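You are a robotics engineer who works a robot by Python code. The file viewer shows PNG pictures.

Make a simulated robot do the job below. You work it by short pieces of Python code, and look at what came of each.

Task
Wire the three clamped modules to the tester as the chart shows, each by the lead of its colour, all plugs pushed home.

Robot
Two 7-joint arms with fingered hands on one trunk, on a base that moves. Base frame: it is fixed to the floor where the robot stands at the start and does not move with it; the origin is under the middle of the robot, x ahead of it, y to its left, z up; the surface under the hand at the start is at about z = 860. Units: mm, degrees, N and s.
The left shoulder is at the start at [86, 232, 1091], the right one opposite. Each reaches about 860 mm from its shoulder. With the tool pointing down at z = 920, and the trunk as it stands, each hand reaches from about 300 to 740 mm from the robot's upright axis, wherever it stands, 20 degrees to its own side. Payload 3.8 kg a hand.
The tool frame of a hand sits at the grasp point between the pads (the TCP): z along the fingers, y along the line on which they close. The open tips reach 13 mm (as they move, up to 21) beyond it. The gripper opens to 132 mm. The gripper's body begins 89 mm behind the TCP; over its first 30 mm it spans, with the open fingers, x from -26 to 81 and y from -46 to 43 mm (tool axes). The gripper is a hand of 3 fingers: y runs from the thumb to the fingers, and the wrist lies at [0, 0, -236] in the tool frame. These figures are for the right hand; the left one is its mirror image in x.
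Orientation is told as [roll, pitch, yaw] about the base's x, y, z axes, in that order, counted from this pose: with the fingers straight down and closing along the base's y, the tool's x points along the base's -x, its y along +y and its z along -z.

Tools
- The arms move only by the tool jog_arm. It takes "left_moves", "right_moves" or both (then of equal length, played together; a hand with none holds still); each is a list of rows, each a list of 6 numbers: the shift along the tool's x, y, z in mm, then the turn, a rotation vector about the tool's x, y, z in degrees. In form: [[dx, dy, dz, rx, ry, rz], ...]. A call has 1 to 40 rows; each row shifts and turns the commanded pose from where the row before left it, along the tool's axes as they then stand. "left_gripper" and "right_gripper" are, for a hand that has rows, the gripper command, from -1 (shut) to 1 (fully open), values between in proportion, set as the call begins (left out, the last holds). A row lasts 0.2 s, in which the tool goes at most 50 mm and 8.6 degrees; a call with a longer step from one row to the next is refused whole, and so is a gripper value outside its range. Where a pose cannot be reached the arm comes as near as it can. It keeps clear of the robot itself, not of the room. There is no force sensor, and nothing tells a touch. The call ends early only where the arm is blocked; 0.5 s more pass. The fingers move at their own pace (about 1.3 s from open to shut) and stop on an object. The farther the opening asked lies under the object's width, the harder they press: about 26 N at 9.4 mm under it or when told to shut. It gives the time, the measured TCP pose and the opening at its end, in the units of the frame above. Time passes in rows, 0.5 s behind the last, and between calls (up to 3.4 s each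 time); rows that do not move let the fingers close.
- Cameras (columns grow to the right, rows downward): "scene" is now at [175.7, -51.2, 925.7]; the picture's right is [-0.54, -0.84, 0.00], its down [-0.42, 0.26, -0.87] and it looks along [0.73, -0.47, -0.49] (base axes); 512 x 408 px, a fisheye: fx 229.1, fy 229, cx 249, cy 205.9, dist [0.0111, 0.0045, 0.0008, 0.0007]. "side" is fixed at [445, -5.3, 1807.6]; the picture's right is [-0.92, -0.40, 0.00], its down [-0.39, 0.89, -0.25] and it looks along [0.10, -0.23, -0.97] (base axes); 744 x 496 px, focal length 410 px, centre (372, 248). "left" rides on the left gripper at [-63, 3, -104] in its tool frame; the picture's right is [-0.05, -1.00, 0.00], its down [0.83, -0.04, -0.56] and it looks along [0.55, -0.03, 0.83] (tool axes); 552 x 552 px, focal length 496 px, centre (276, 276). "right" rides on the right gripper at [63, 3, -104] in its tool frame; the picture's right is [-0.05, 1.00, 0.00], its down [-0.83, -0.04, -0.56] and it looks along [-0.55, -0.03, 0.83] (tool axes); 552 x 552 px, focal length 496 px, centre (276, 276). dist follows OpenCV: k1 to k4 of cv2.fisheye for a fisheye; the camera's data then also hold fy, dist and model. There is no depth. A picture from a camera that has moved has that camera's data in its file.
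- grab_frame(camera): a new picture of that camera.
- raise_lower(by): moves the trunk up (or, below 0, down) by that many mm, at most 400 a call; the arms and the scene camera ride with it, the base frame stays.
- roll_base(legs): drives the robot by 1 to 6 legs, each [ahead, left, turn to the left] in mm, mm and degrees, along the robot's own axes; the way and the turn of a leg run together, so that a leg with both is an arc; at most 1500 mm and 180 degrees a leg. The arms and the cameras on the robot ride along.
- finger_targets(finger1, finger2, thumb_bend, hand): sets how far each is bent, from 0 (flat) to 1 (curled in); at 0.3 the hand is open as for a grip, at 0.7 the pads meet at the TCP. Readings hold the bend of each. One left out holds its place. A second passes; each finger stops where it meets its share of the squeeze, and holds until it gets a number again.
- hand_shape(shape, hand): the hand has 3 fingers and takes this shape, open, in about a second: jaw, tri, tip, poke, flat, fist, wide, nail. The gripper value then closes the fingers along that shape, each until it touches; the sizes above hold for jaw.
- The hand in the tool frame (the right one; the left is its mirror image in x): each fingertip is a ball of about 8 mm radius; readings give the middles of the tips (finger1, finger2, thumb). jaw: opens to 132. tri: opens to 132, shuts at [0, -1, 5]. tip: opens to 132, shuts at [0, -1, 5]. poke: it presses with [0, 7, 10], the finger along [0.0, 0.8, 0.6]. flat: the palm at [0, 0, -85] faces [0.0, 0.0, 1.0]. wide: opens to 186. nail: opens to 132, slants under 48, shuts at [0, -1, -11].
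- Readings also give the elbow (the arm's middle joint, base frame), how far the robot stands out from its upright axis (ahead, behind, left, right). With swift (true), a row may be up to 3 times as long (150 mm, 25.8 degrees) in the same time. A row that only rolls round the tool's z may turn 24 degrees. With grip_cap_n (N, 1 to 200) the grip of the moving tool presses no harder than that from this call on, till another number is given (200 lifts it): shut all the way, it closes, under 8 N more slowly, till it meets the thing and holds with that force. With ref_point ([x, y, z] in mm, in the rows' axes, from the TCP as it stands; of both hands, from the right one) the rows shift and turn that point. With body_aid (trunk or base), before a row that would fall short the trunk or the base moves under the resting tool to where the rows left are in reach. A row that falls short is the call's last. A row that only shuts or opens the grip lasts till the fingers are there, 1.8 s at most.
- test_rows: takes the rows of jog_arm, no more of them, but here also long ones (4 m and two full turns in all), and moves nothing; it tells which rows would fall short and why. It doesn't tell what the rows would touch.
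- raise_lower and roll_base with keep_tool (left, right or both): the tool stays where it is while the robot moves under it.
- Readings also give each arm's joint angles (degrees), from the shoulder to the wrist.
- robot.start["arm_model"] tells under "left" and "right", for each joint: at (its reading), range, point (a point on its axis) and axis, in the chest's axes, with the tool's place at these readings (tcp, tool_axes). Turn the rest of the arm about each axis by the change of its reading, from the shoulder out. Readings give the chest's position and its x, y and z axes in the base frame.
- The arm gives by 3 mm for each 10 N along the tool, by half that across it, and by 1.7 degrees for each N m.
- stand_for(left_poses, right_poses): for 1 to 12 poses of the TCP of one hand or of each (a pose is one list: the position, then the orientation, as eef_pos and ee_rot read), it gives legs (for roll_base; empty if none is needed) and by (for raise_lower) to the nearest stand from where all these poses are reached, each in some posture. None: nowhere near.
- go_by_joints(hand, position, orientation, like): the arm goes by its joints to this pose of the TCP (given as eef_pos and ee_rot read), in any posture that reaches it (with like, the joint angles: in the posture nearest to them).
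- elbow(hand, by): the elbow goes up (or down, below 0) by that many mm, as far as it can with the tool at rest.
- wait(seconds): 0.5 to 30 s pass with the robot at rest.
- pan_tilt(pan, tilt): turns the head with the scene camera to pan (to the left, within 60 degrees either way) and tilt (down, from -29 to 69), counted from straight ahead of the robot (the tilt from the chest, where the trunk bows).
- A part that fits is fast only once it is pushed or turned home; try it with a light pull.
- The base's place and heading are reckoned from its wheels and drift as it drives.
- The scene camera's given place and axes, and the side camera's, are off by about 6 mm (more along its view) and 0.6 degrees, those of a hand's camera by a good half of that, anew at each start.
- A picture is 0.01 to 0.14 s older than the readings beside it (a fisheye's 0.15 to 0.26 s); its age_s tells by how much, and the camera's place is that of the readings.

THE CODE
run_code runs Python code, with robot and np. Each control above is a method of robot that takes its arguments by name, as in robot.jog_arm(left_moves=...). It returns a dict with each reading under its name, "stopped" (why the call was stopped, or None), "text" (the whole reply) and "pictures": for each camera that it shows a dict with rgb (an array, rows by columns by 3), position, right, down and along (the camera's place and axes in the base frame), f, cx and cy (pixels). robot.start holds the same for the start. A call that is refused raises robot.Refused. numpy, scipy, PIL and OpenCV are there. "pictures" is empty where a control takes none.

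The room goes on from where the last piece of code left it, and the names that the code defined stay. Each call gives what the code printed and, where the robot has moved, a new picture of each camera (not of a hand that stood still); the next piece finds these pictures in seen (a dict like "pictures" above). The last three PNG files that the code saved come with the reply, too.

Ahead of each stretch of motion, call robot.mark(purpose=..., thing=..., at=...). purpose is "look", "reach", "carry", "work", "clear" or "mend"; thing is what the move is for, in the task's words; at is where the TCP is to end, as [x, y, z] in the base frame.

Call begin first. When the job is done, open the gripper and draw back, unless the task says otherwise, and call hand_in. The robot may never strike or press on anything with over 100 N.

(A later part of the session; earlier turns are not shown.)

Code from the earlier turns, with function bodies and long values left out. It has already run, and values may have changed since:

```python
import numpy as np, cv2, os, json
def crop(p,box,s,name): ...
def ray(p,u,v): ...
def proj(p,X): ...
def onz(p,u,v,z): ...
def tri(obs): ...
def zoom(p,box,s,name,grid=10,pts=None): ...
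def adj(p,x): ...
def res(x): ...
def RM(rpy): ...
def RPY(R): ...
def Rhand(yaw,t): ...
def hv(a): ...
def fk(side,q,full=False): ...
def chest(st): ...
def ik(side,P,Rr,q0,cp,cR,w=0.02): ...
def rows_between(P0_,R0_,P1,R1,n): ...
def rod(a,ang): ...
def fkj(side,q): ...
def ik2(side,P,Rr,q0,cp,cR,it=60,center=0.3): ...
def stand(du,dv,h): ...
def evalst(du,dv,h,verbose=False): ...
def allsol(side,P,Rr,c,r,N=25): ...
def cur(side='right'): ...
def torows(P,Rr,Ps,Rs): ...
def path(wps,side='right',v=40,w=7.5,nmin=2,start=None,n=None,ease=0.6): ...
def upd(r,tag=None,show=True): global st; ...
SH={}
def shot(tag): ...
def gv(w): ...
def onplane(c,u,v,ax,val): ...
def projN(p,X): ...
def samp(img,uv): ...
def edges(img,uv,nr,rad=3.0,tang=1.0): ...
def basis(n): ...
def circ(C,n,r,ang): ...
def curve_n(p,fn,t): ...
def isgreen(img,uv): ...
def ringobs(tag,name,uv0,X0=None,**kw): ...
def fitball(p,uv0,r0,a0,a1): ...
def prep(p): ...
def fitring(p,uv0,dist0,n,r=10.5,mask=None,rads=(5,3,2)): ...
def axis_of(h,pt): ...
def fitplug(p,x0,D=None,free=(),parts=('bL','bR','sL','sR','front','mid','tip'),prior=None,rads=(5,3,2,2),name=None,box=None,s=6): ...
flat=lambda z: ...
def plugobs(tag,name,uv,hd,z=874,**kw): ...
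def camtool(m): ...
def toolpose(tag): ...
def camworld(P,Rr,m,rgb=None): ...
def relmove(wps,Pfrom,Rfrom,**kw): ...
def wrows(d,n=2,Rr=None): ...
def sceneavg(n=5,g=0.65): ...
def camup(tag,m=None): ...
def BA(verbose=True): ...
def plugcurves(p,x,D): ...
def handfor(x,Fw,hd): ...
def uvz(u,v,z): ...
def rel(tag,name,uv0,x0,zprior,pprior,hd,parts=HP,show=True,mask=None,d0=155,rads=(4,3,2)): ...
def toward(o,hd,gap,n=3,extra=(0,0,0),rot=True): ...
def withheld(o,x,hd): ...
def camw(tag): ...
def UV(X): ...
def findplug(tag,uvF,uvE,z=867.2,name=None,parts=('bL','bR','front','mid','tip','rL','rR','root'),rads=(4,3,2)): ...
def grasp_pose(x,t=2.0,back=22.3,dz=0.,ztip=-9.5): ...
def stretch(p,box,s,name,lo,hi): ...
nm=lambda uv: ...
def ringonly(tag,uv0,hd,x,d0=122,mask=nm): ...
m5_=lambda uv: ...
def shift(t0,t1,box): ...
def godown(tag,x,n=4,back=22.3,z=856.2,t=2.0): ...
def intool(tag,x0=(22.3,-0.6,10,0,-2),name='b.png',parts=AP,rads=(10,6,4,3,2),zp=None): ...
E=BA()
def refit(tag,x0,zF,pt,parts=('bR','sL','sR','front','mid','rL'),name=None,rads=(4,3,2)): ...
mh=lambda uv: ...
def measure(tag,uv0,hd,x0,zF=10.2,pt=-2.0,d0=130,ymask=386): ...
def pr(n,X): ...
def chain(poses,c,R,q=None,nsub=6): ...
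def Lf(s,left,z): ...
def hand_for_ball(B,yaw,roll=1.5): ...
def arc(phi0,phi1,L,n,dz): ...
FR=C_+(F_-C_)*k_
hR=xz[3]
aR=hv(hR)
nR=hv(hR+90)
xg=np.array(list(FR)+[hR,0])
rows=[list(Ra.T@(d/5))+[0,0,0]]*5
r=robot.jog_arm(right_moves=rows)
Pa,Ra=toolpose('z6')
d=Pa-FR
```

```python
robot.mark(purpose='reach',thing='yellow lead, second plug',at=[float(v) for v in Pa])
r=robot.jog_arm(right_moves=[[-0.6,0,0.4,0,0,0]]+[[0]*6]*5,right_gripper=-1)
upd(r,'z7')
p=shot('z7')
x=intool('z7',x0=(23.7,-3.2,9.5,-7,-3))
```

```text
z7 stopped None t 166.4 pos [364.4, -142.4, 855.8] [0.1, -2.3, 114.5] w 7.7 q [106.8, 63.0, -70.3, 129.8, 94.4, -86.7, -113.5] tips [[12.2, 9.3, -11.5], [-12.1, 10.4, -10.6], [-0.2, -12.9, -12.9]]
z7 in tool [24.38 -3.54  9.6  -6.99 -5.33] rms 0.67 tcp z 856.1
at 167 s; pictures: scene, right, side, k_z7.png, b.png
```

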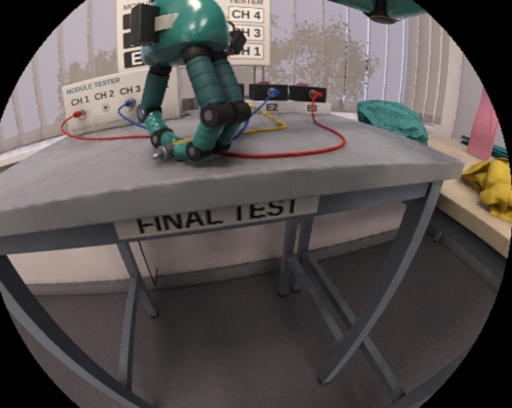

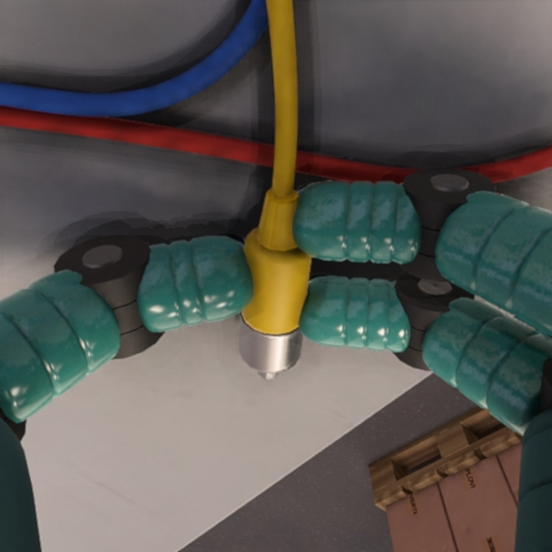

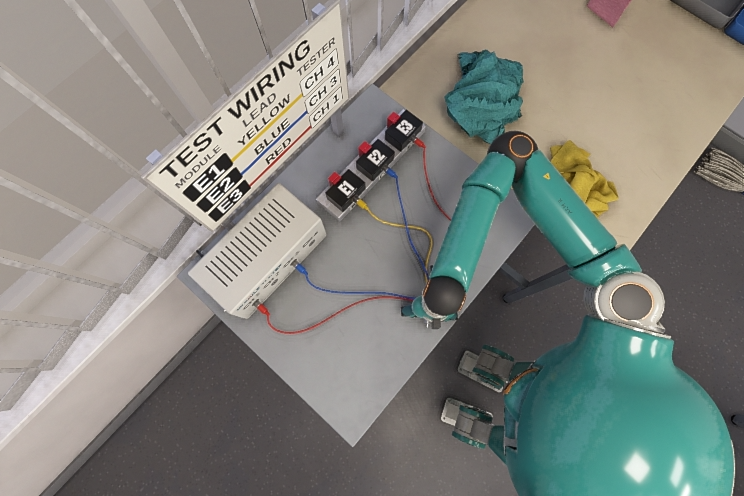

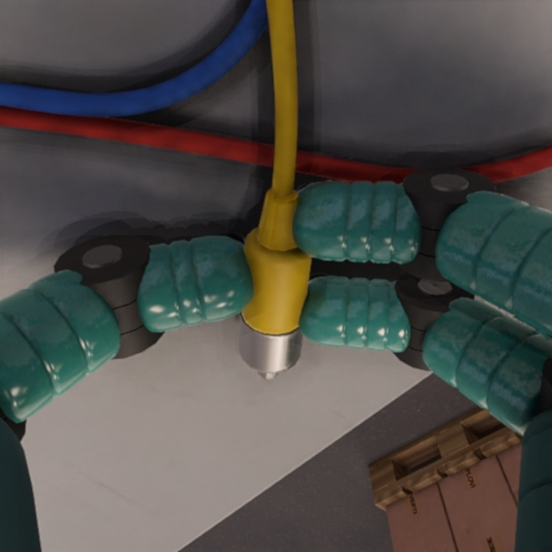

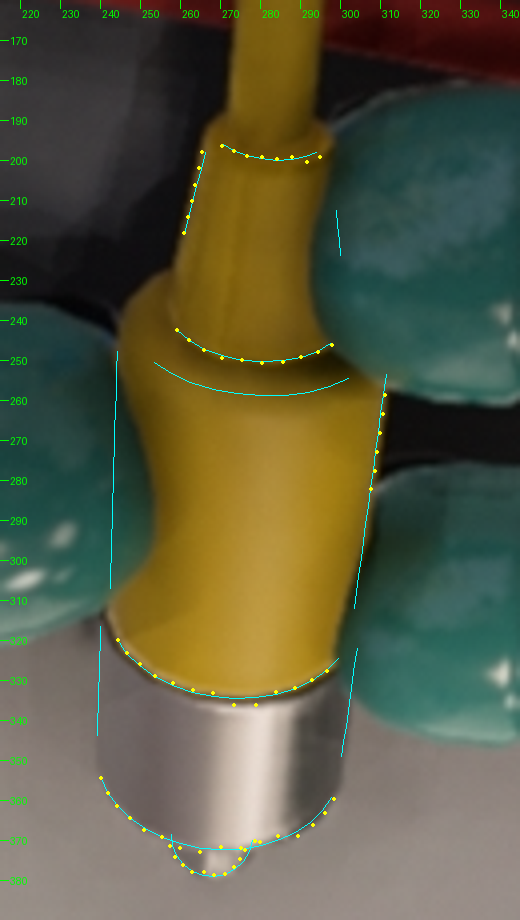

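```python
held=np.array([23.4,-3.5,10.4,-7.3,-4.5]); hd=E['hT']
pre=handfor(held,E['so']['CH4']+np.array([0,0,0.5])-hv(hd)*(10+14),hd)
Pa,Ra=toolpose('z7'); ra=RPY(Ra)
print(UV(Pa),ra,UV(np.array(pre[:3])),pre)
vpre=UV(np.array(pre[:3]))[1]
wps=[list(Pa+np.array([0,0,15.]))+list(ra),
     list(uvz(432,-5,897))+[0,-2.5,76],
     list(uvz(520,12,905))+[0,-3.5,22],
     list(uvz(600,vpre-5,pre[2]+2))+[0,pre[4],pre[5]+1],
     list(pre)]
rows=relmove(wps,Pa,Ra,v=30,w=7.5)
print(len(rows)); print(np.round(rows,1))
t=robot.test_rows(right_moves=rows); print(t['text'][:400])
```

```text
[390.15 -25.05 856.06] [  0.28  -2.31 114.68] [644.62  33.08 899.11] [np.float64(624.1603051236353), np.float64(-164.46996842219096), np.float64(899.1120659092362), 0, np.float64(-4.53662018548221), np.float64(-10.261452413831973)]
23
[[ -0.6   0.1 -14.6   0.    0.    0. ]
 [  0.   -1.4  -7.1   0.1  -0.    1.3]
 [  0.8  -5.1  -6.5   0.2  -0.    4.6]
 [  0.9  -7.9  -4.8   0.3  -0.1   6.9]
 [  0.3  -9.6  -3.5   0.4  -0.1   8.2]
 [ -0.7 -10.2  -2.4   0.4  -0.1   8.4]
 [ -1.5  -9.6  -1.8   0.4  -0.    7.6]
 [ -1.8  -8.7  -1.5   0.3  -0.1   6.4]
 [ -2.4  -8.8  -1.4   0.3  -0.1   6.4]
 [ -3.2  -8.9  -1.2   0.3  -0.1   6.4]
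 [ -4.1  -9.   -1.    0.3  -0.1   6.4]
 [ -5.2  -9.1  -0.8   0.3  -0.1   6.4]
 [ -6.4  -8.9  -0.5   0.3  -0.1   6.4]
 [ -7.8  -8.6  -0.2   0.4  -0.1   6.4]
 [ -9.3  -8.    0.2   0.4  -0.2   6.4]
 [-10.9  -7.2   0.6   0.4  -0.2   6.4]
 [-12.6  -6.2   1.2   0.5  -0.2   7.6]
 [-14.6  -4.8   1.7   0.6  -0.3   8.1]
 [-16.6  -3.1   2.2   0.5  -0.3   7.2]
 [-18.5  -1.3   2.5   0.4  -0.2   5. ]
 [-20.7  -0.1   2.6   0.1  -0.    1.7]
 [-21.5  -0.7   2.7   0.    0.    0.6]
 [-15.1  -0.5   1.9   0.   -0.    0.1]]
every row is in reach
right fingertips at the last pose, as now bent (base frame): [[614.0, -154.0, 912.0], [638.0, -158.0, 913.0], [622.0, -178.0, 914.0]]
at 167 s; pictures: scene, side
```

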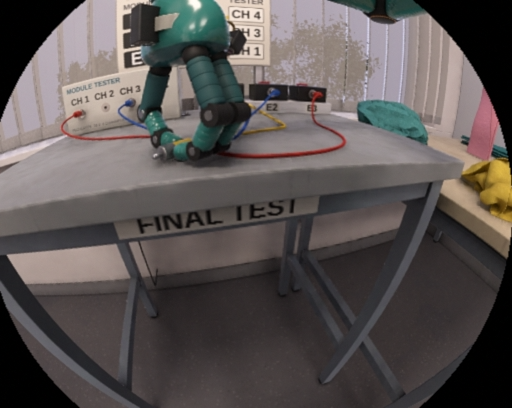

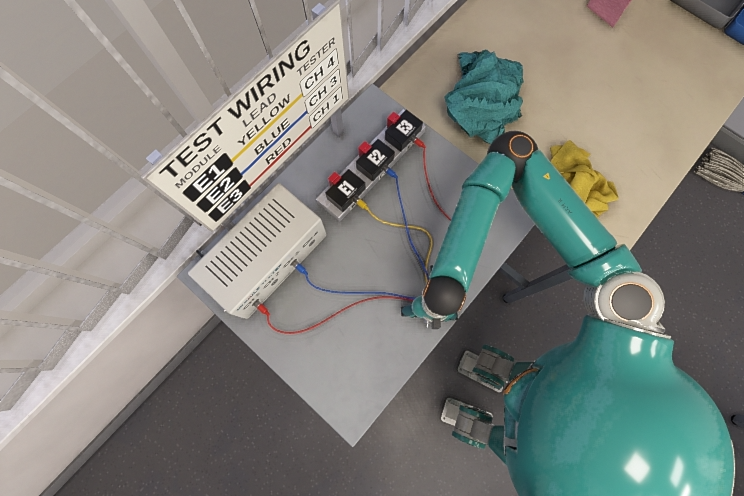

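```python
robot.mark(purpose='carry',thing='yellow lead, second plug, to CH4',at=[float(v) for v in pre[:3]])
r=robot.jog_arm(right_moves=rows); upd(r,'z8')
p=shot('z8')
print(proj(camw('z8'),E['so']['CH4']))
```

```text
z8 stopped None t 171.6 pos [623.1, -167.6, 903.1] [0.1, -4.7, -10.5] w 7.2 q [117.8, 48.4, -77.2, 70.0, 93.4, -89.6, -31.9] tips [[12.2, 9.3, -11.5], [-12.1, 10.4, -10.6], [-0.2, -12.9, -12.9]]
[272.09 395.19]
at 172 s; pictures: scene, right, side, k_z8.png
```

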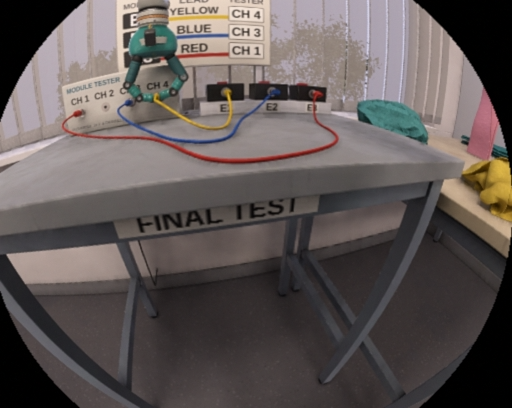

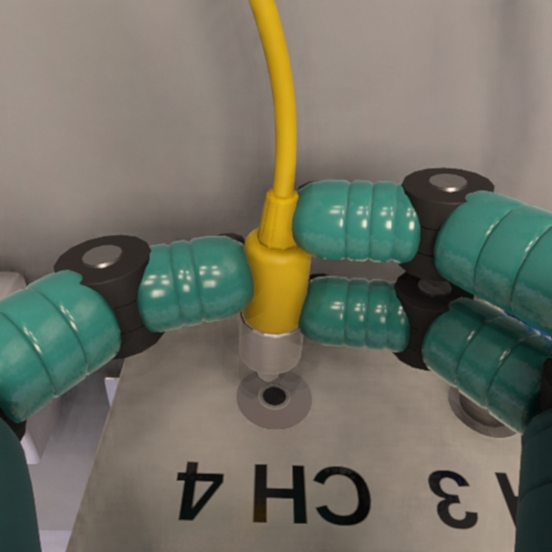

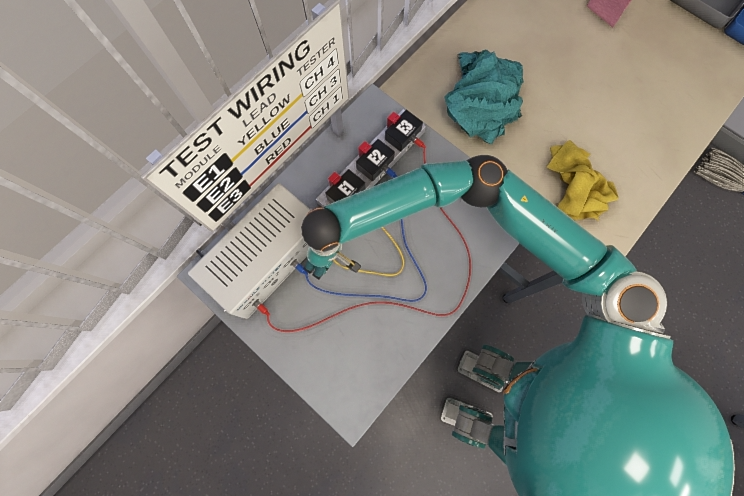

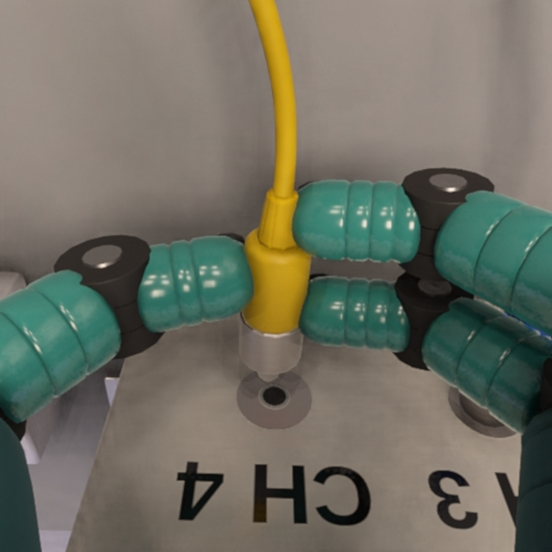

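```python
x=intool('z8',x0=(24.2,-3.4,9.8,-7,-4.5),name='c.png')
held,o=measure('z8',(274,397),hd,held,zF=10.3,pt=-4.5,ymask=388)
```

```text
z8 in tool [24.42 -3.47 10.28 -6.98 -3.77] rms 0.70 tcp z 903.1
z8 held [24.4  -3.45 10.3  -6.95 -4.5 ] rms 0.69
ring [ 668.07 -178.37  911.85] [690.67  33.19 911.85] px [274.42 396.62] rms 0.20 54
 socket-tip (along,left,up) [12.04  2.52 -3.56] plug heading -17.3 pitch 0.2
at 172 s; pictures: c.png, b.png, a.png
```

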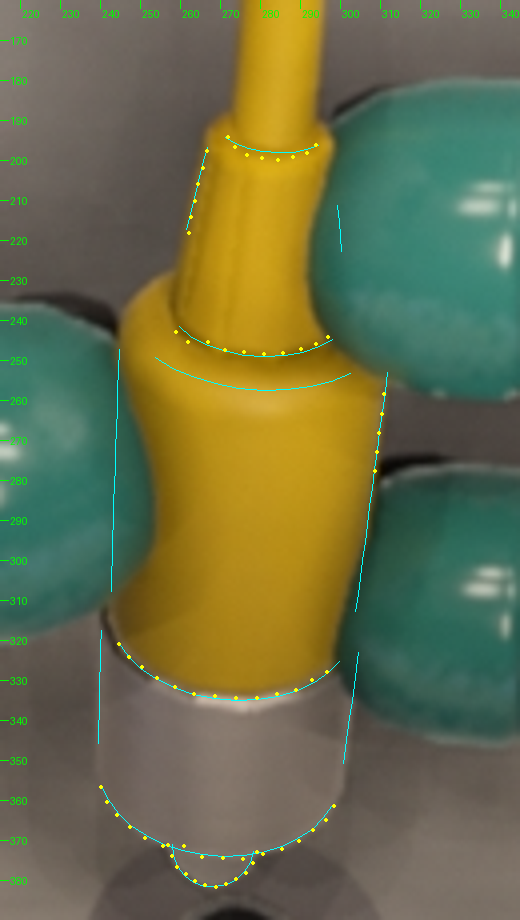

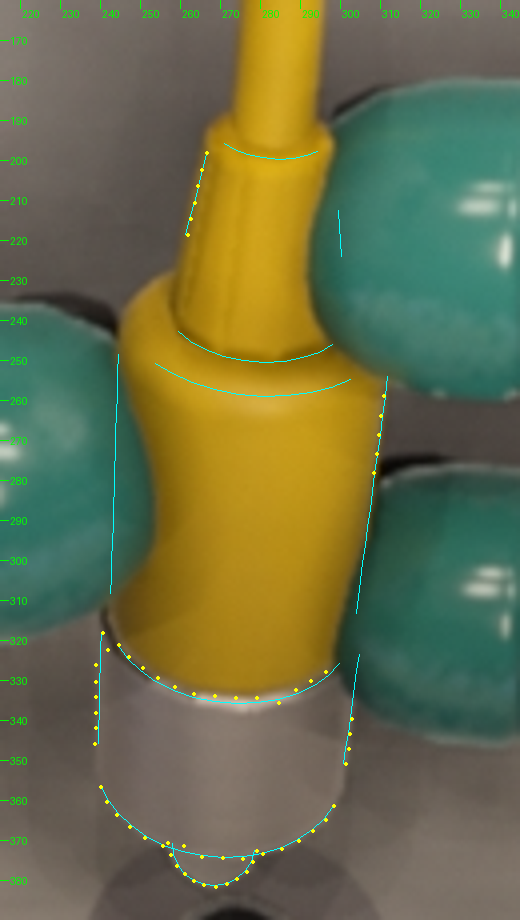

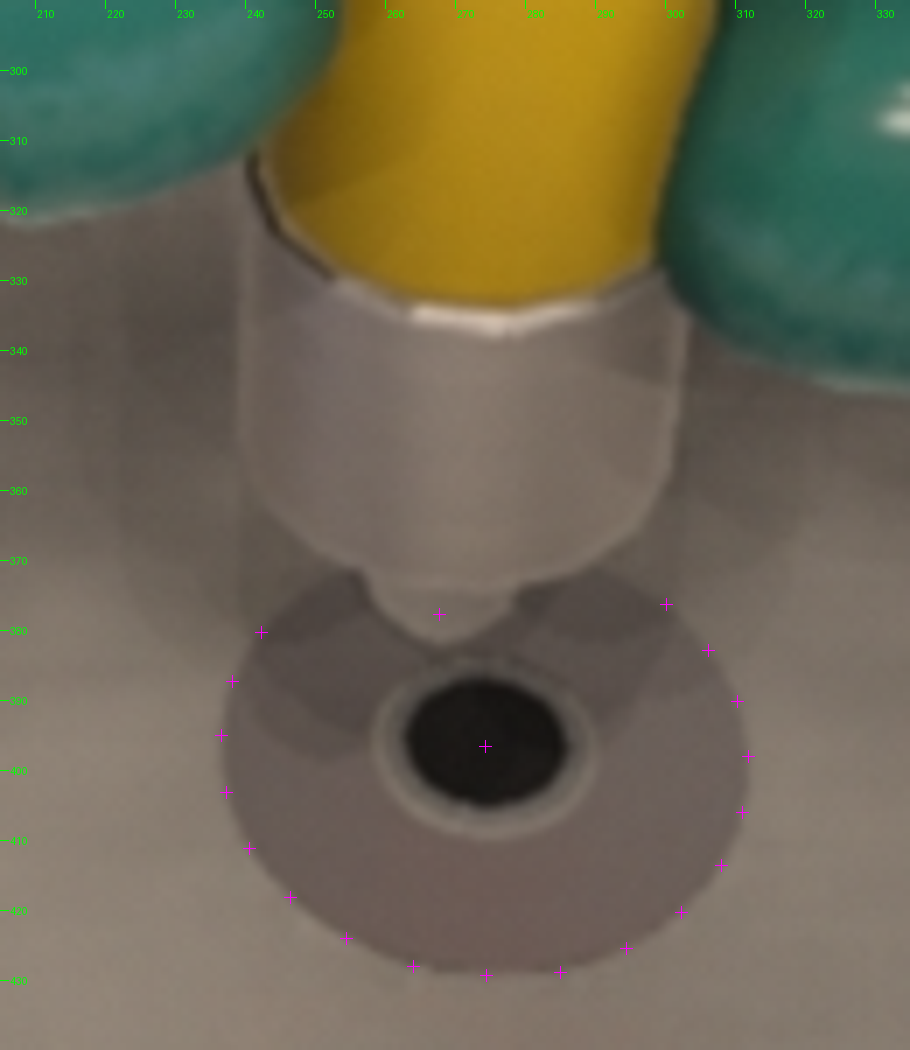

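```python
pl=robot.grab_frame(camera='left')['pictures']['left']
zoom(pl,(380,420,552,552),6,'a.png',grid=20)
print(type(sceneavg(1)))
im=sceneavg(5)
zoom(im,(105,55,205,135),9,'b.png',grid=10)
```

```text
<class 'dict'>
at 172 s; pictures: a.png, b.png
```

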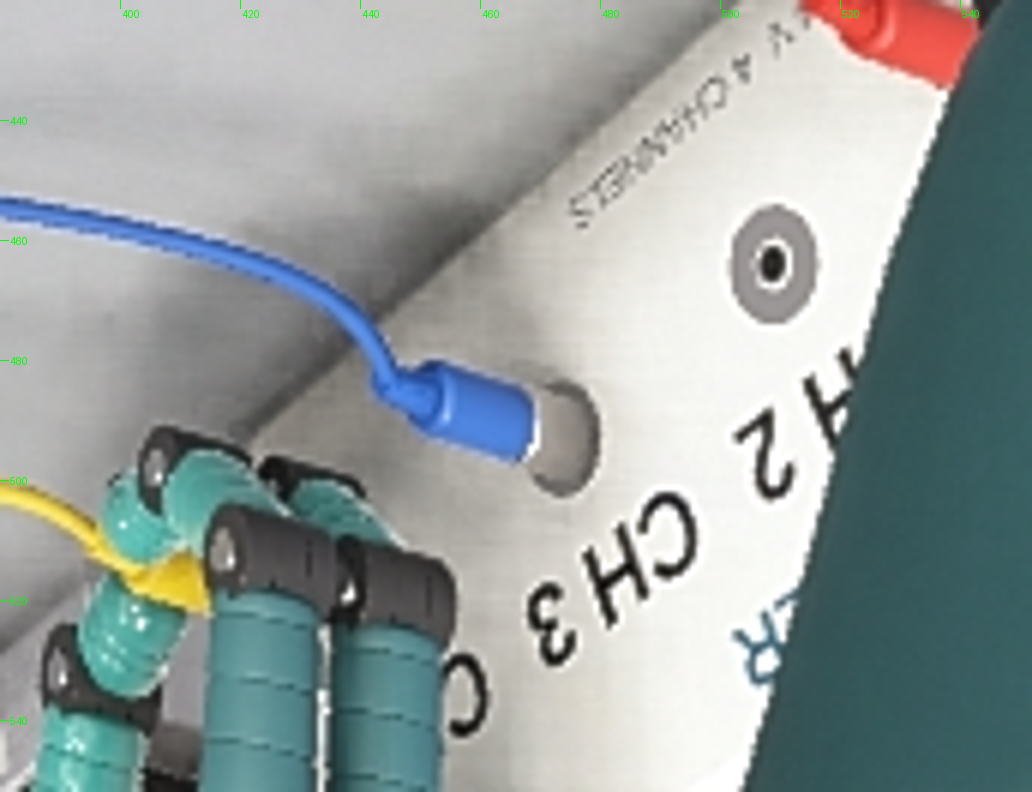

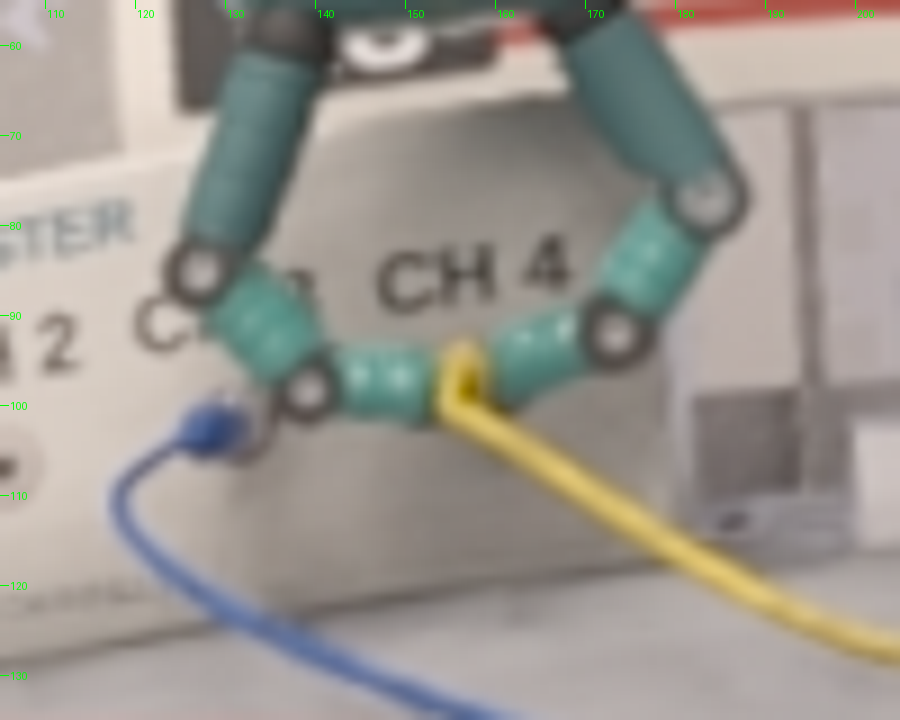

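```python
rows=toward(o,hd,2.8,extra=(0,0,-0.2))
print(np.round(rows,2))
r=robot.jog_arm(right_moves=rows)
upd(r,'q1')
p=shot('q1')
o=ringonly('q1',(268,388),hd,held,mask=lambda e: e[:,1]>372 if np.ndim(e)==2 else e[1]>372) if False else ringonly('q1',(268,388),hd,held)
```

```text
[[-3.04  0.49  1.47 -0.    0.06  0.08]
 [-3.05  0.5   1.47 -0.    0.06  0.08]
 [-3.05  0.5   1.47 -0.    0.06  0.08]]
q1 stopped None t 172.6 pos [632.3, -167.2, 898.4] [0.1, -4.7, -10.5] w 7.3 q [117.6, 46.8, -77.3, 66.4, 92.9, -89.4, -33.9] tips [[12.2, 9.3, -11.5], [-12.1, 10.4, -10.6], [-0.2, -12.9, -12.9]]
ring [ 667.4  -177.72  911.23] [689.84  33.61 911.23] px [263.69 385.2 ] rms 0.23 47
 socket-tip (along,left,up) [ 2.3  -0.93  0.58] plug heading -17.3 pitch 0.2
at 173 s; pictures: scene, right, side, k_q1.png, a.png
```

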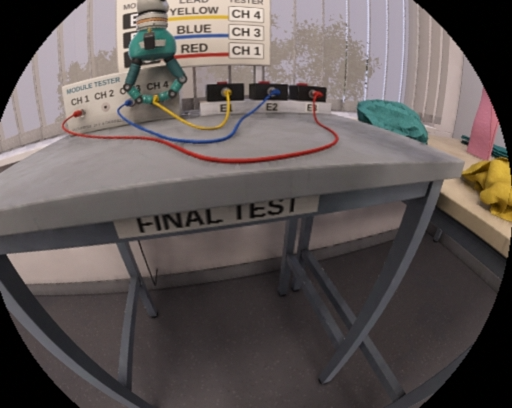

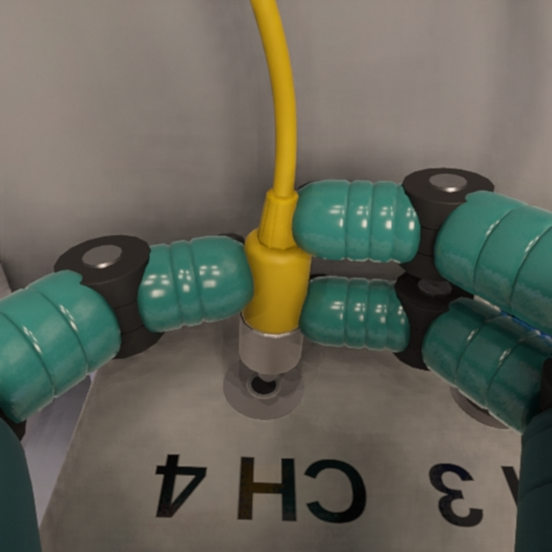

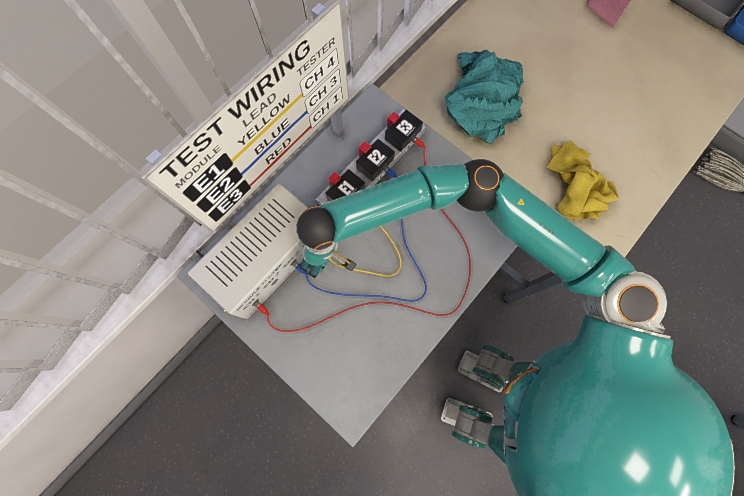

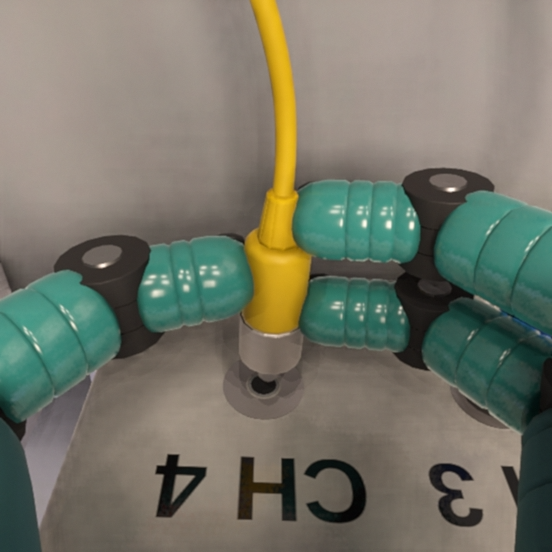

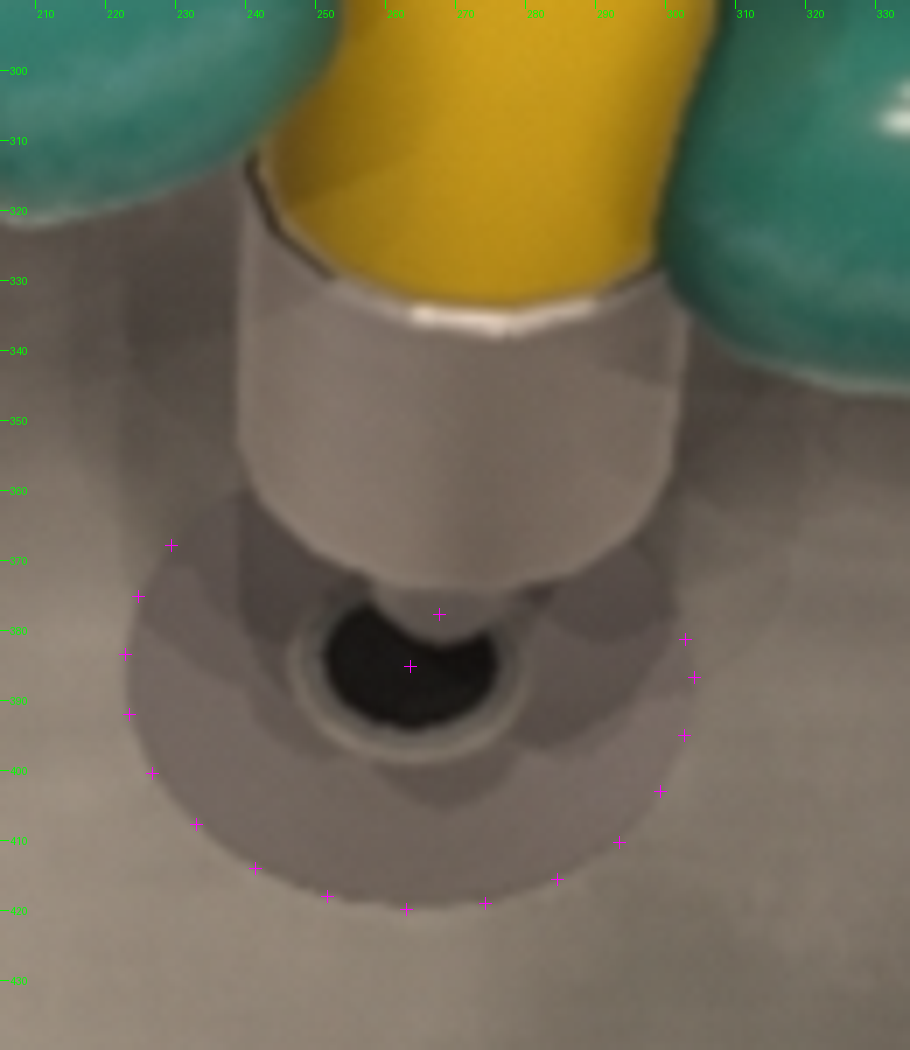

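```python
robot.mark(purpose='work',thing='push yellow plug home into CH4',at=[float(v) for v in cur()[0]+hv(hd)*14])
rows=wrows(hv(hd)*0.8+hv(hd+90)*-0.9,1)+wrows(hv(hd)*5.2,3)
r=robot.jog_arm(right_moves=rows)
upd(r,'q2')
p=shot('q2')
zoom(p,(205,290,335,440),7,'a.png')
print((toolpose('q2')[0]-toolpose('q1')[0])@np.array([hv(hd),hv(hd+90),[0,0,1]]).T)
```

```text
q2 stopped None t 173.7 pos [639.4, -169.0, 897.2] [0.1, -4.7, -10.5] w 7.2 q [117.5, 46.1, -77.3, 64.5, 92.8, -89.4, -35.1] tips [[12.2, 9.3, -11.5], [-12.1, 10.4, -10.6], [-0.2, -12.9, -12.9]]
[ 7.18  0.47 -1.  ]
at 174 s; pictures: scene, right, side, k_q2.png, a.png
```

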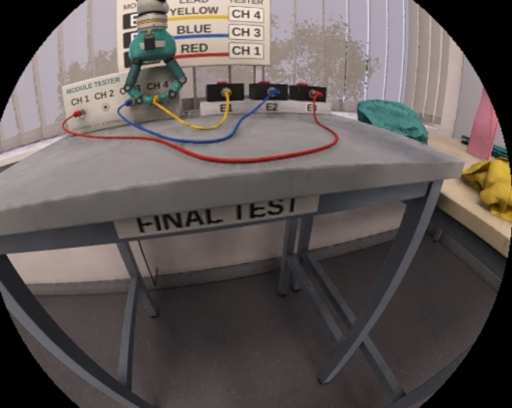

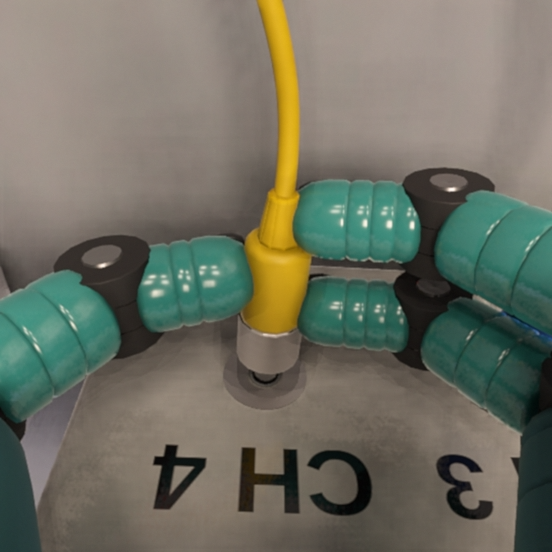

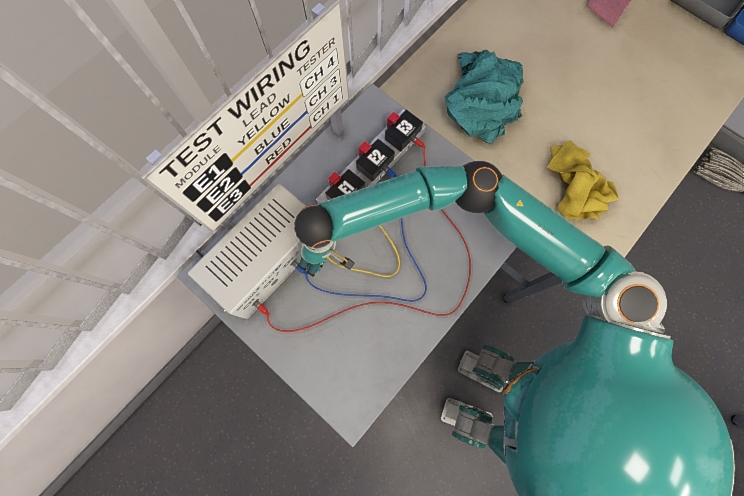

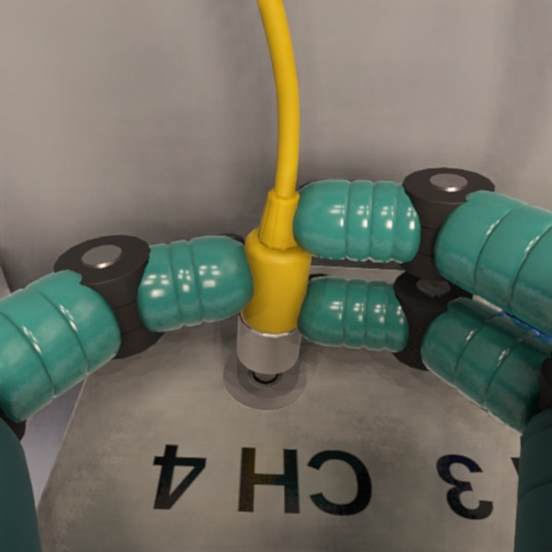

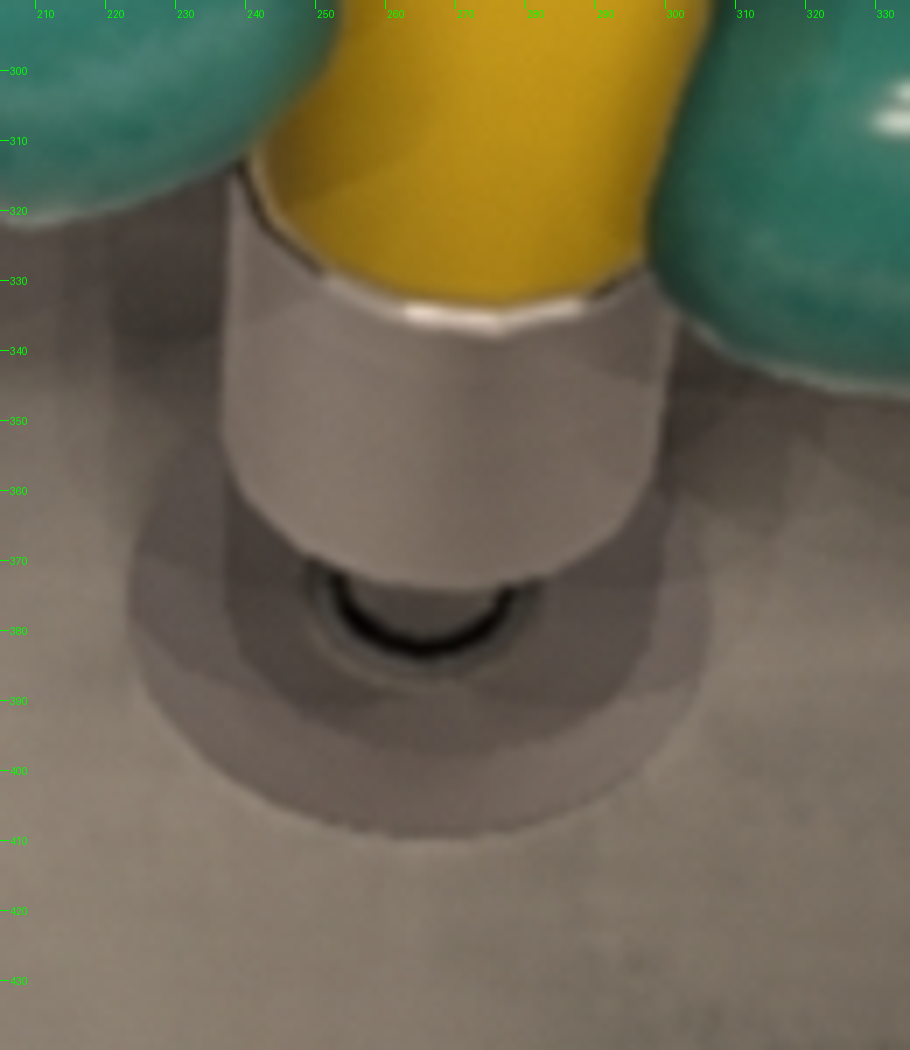

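```python
rows=wrows(hv(hd)*2.0+hv(hd+90)*-0.4+np.array([0,0,0.3]),1)+wrows(hv(hd)*13.3,7)
r=robot.jog_arm(right_moves=rows)
upd(r,'q3')
p=shot('q3')
zoom(p,(205,280,335,430),7,'a.png')
print((toolpose('q3')[0]-toolpose('q2')[0])@np.array([hv(hd),hv(hd+90),[0,0,1]]).T)
```

```text
q3 stopped None t 175.4 pos [648.7, -171.5, 897.3] [0.0, -4.6, -10.3] w 7.2 q [117.6, 44.4, -77.2, 60.0, 92.6, -89.7, -38.2] tips [[12.1, 9.3, -11.3], [-12.1, 10.4, -10.6], [-0.2, -12.9, -12.9]]
[ 8.39 -0.94  0.75]
at 175 s; pictures: scene, right, side, k_q3.png, a.png
```

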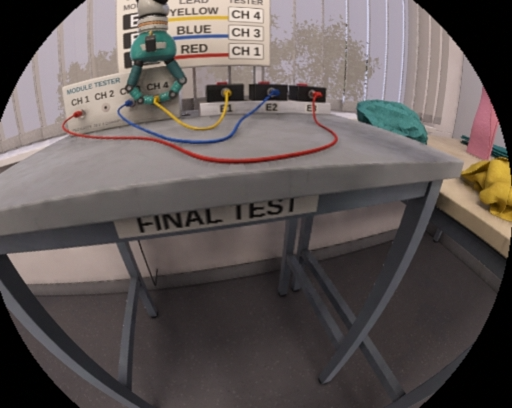

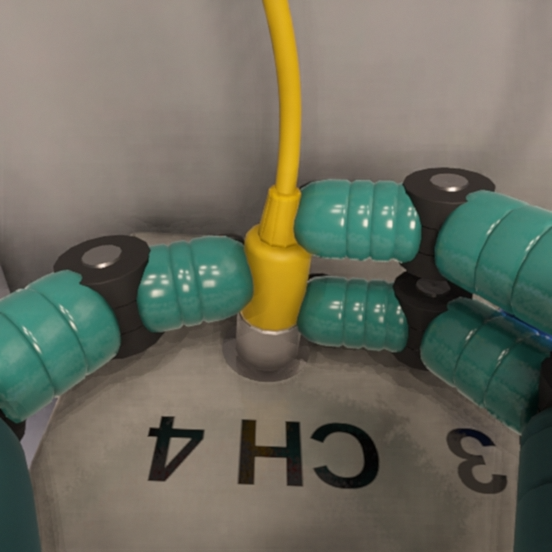

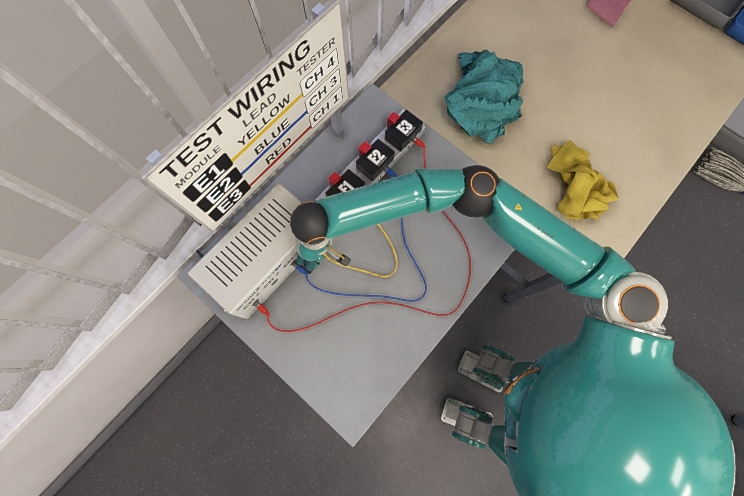

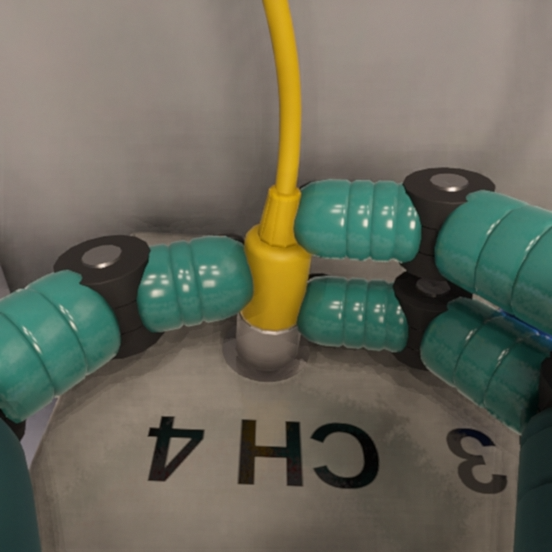

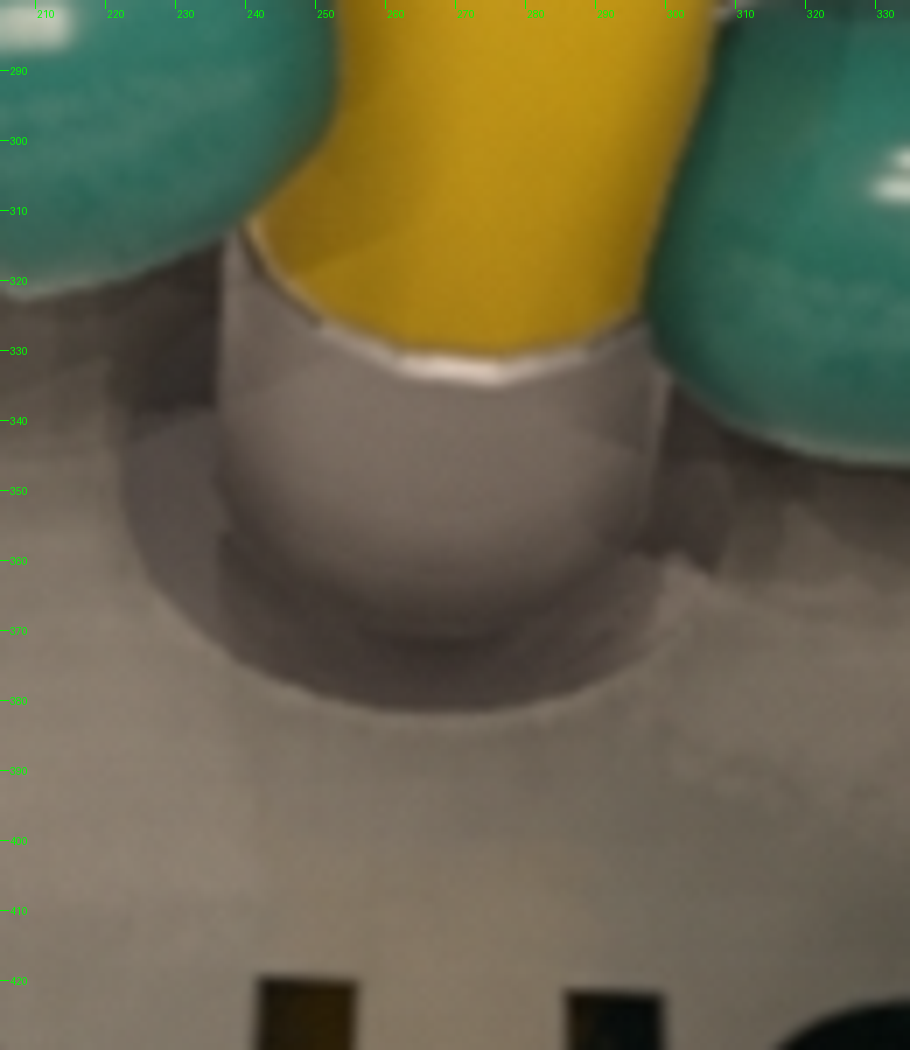

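```python
r=robot.jog_arm(right_moves=wrows(-hv(hd)*7.6,3))
upd(r,'seat6')
p=shot('seat6')
zoom(p,(205,280,335,430),7,'a.png')
print((toolpose('seat6')[0]-toolpose('q1')[0])@hv(hd),'commanded',21.3-7.6)
print('label',shift('q3','seat6',(140,405,390,495)),'plug',shift('q3','seat6',(252,305,293,345)))
im=sceneavg(5)
zoom(im,(105,55,205,135),9,'b.png',grid=10)
pl=robot.grab_frame(camera='left')['pictures']['left']
zoom(pl,(380,420,552,552),6,'c.png',grid=20)
```

```text
seat6 stopped None t 176.2 pos [646.6, -171.4, 898.7] [0.1, -4.9, -10.4] w 7.0 q [117.5, 45.2, -77.0, 61.8, 92.3, -89.5, -36.9] tips [[12.1, 9.3, -11.3], [-12.1, 10.4, -10.6], [-0.2, -12.9, -12.9]]
14.388870764372564 commanded 13.700000000000001
label [2.81 1.16 0.99] plug [0.96 1.77 0.98]
at 176 s; pictures: scene, side, a.png, b.png, c.png
```

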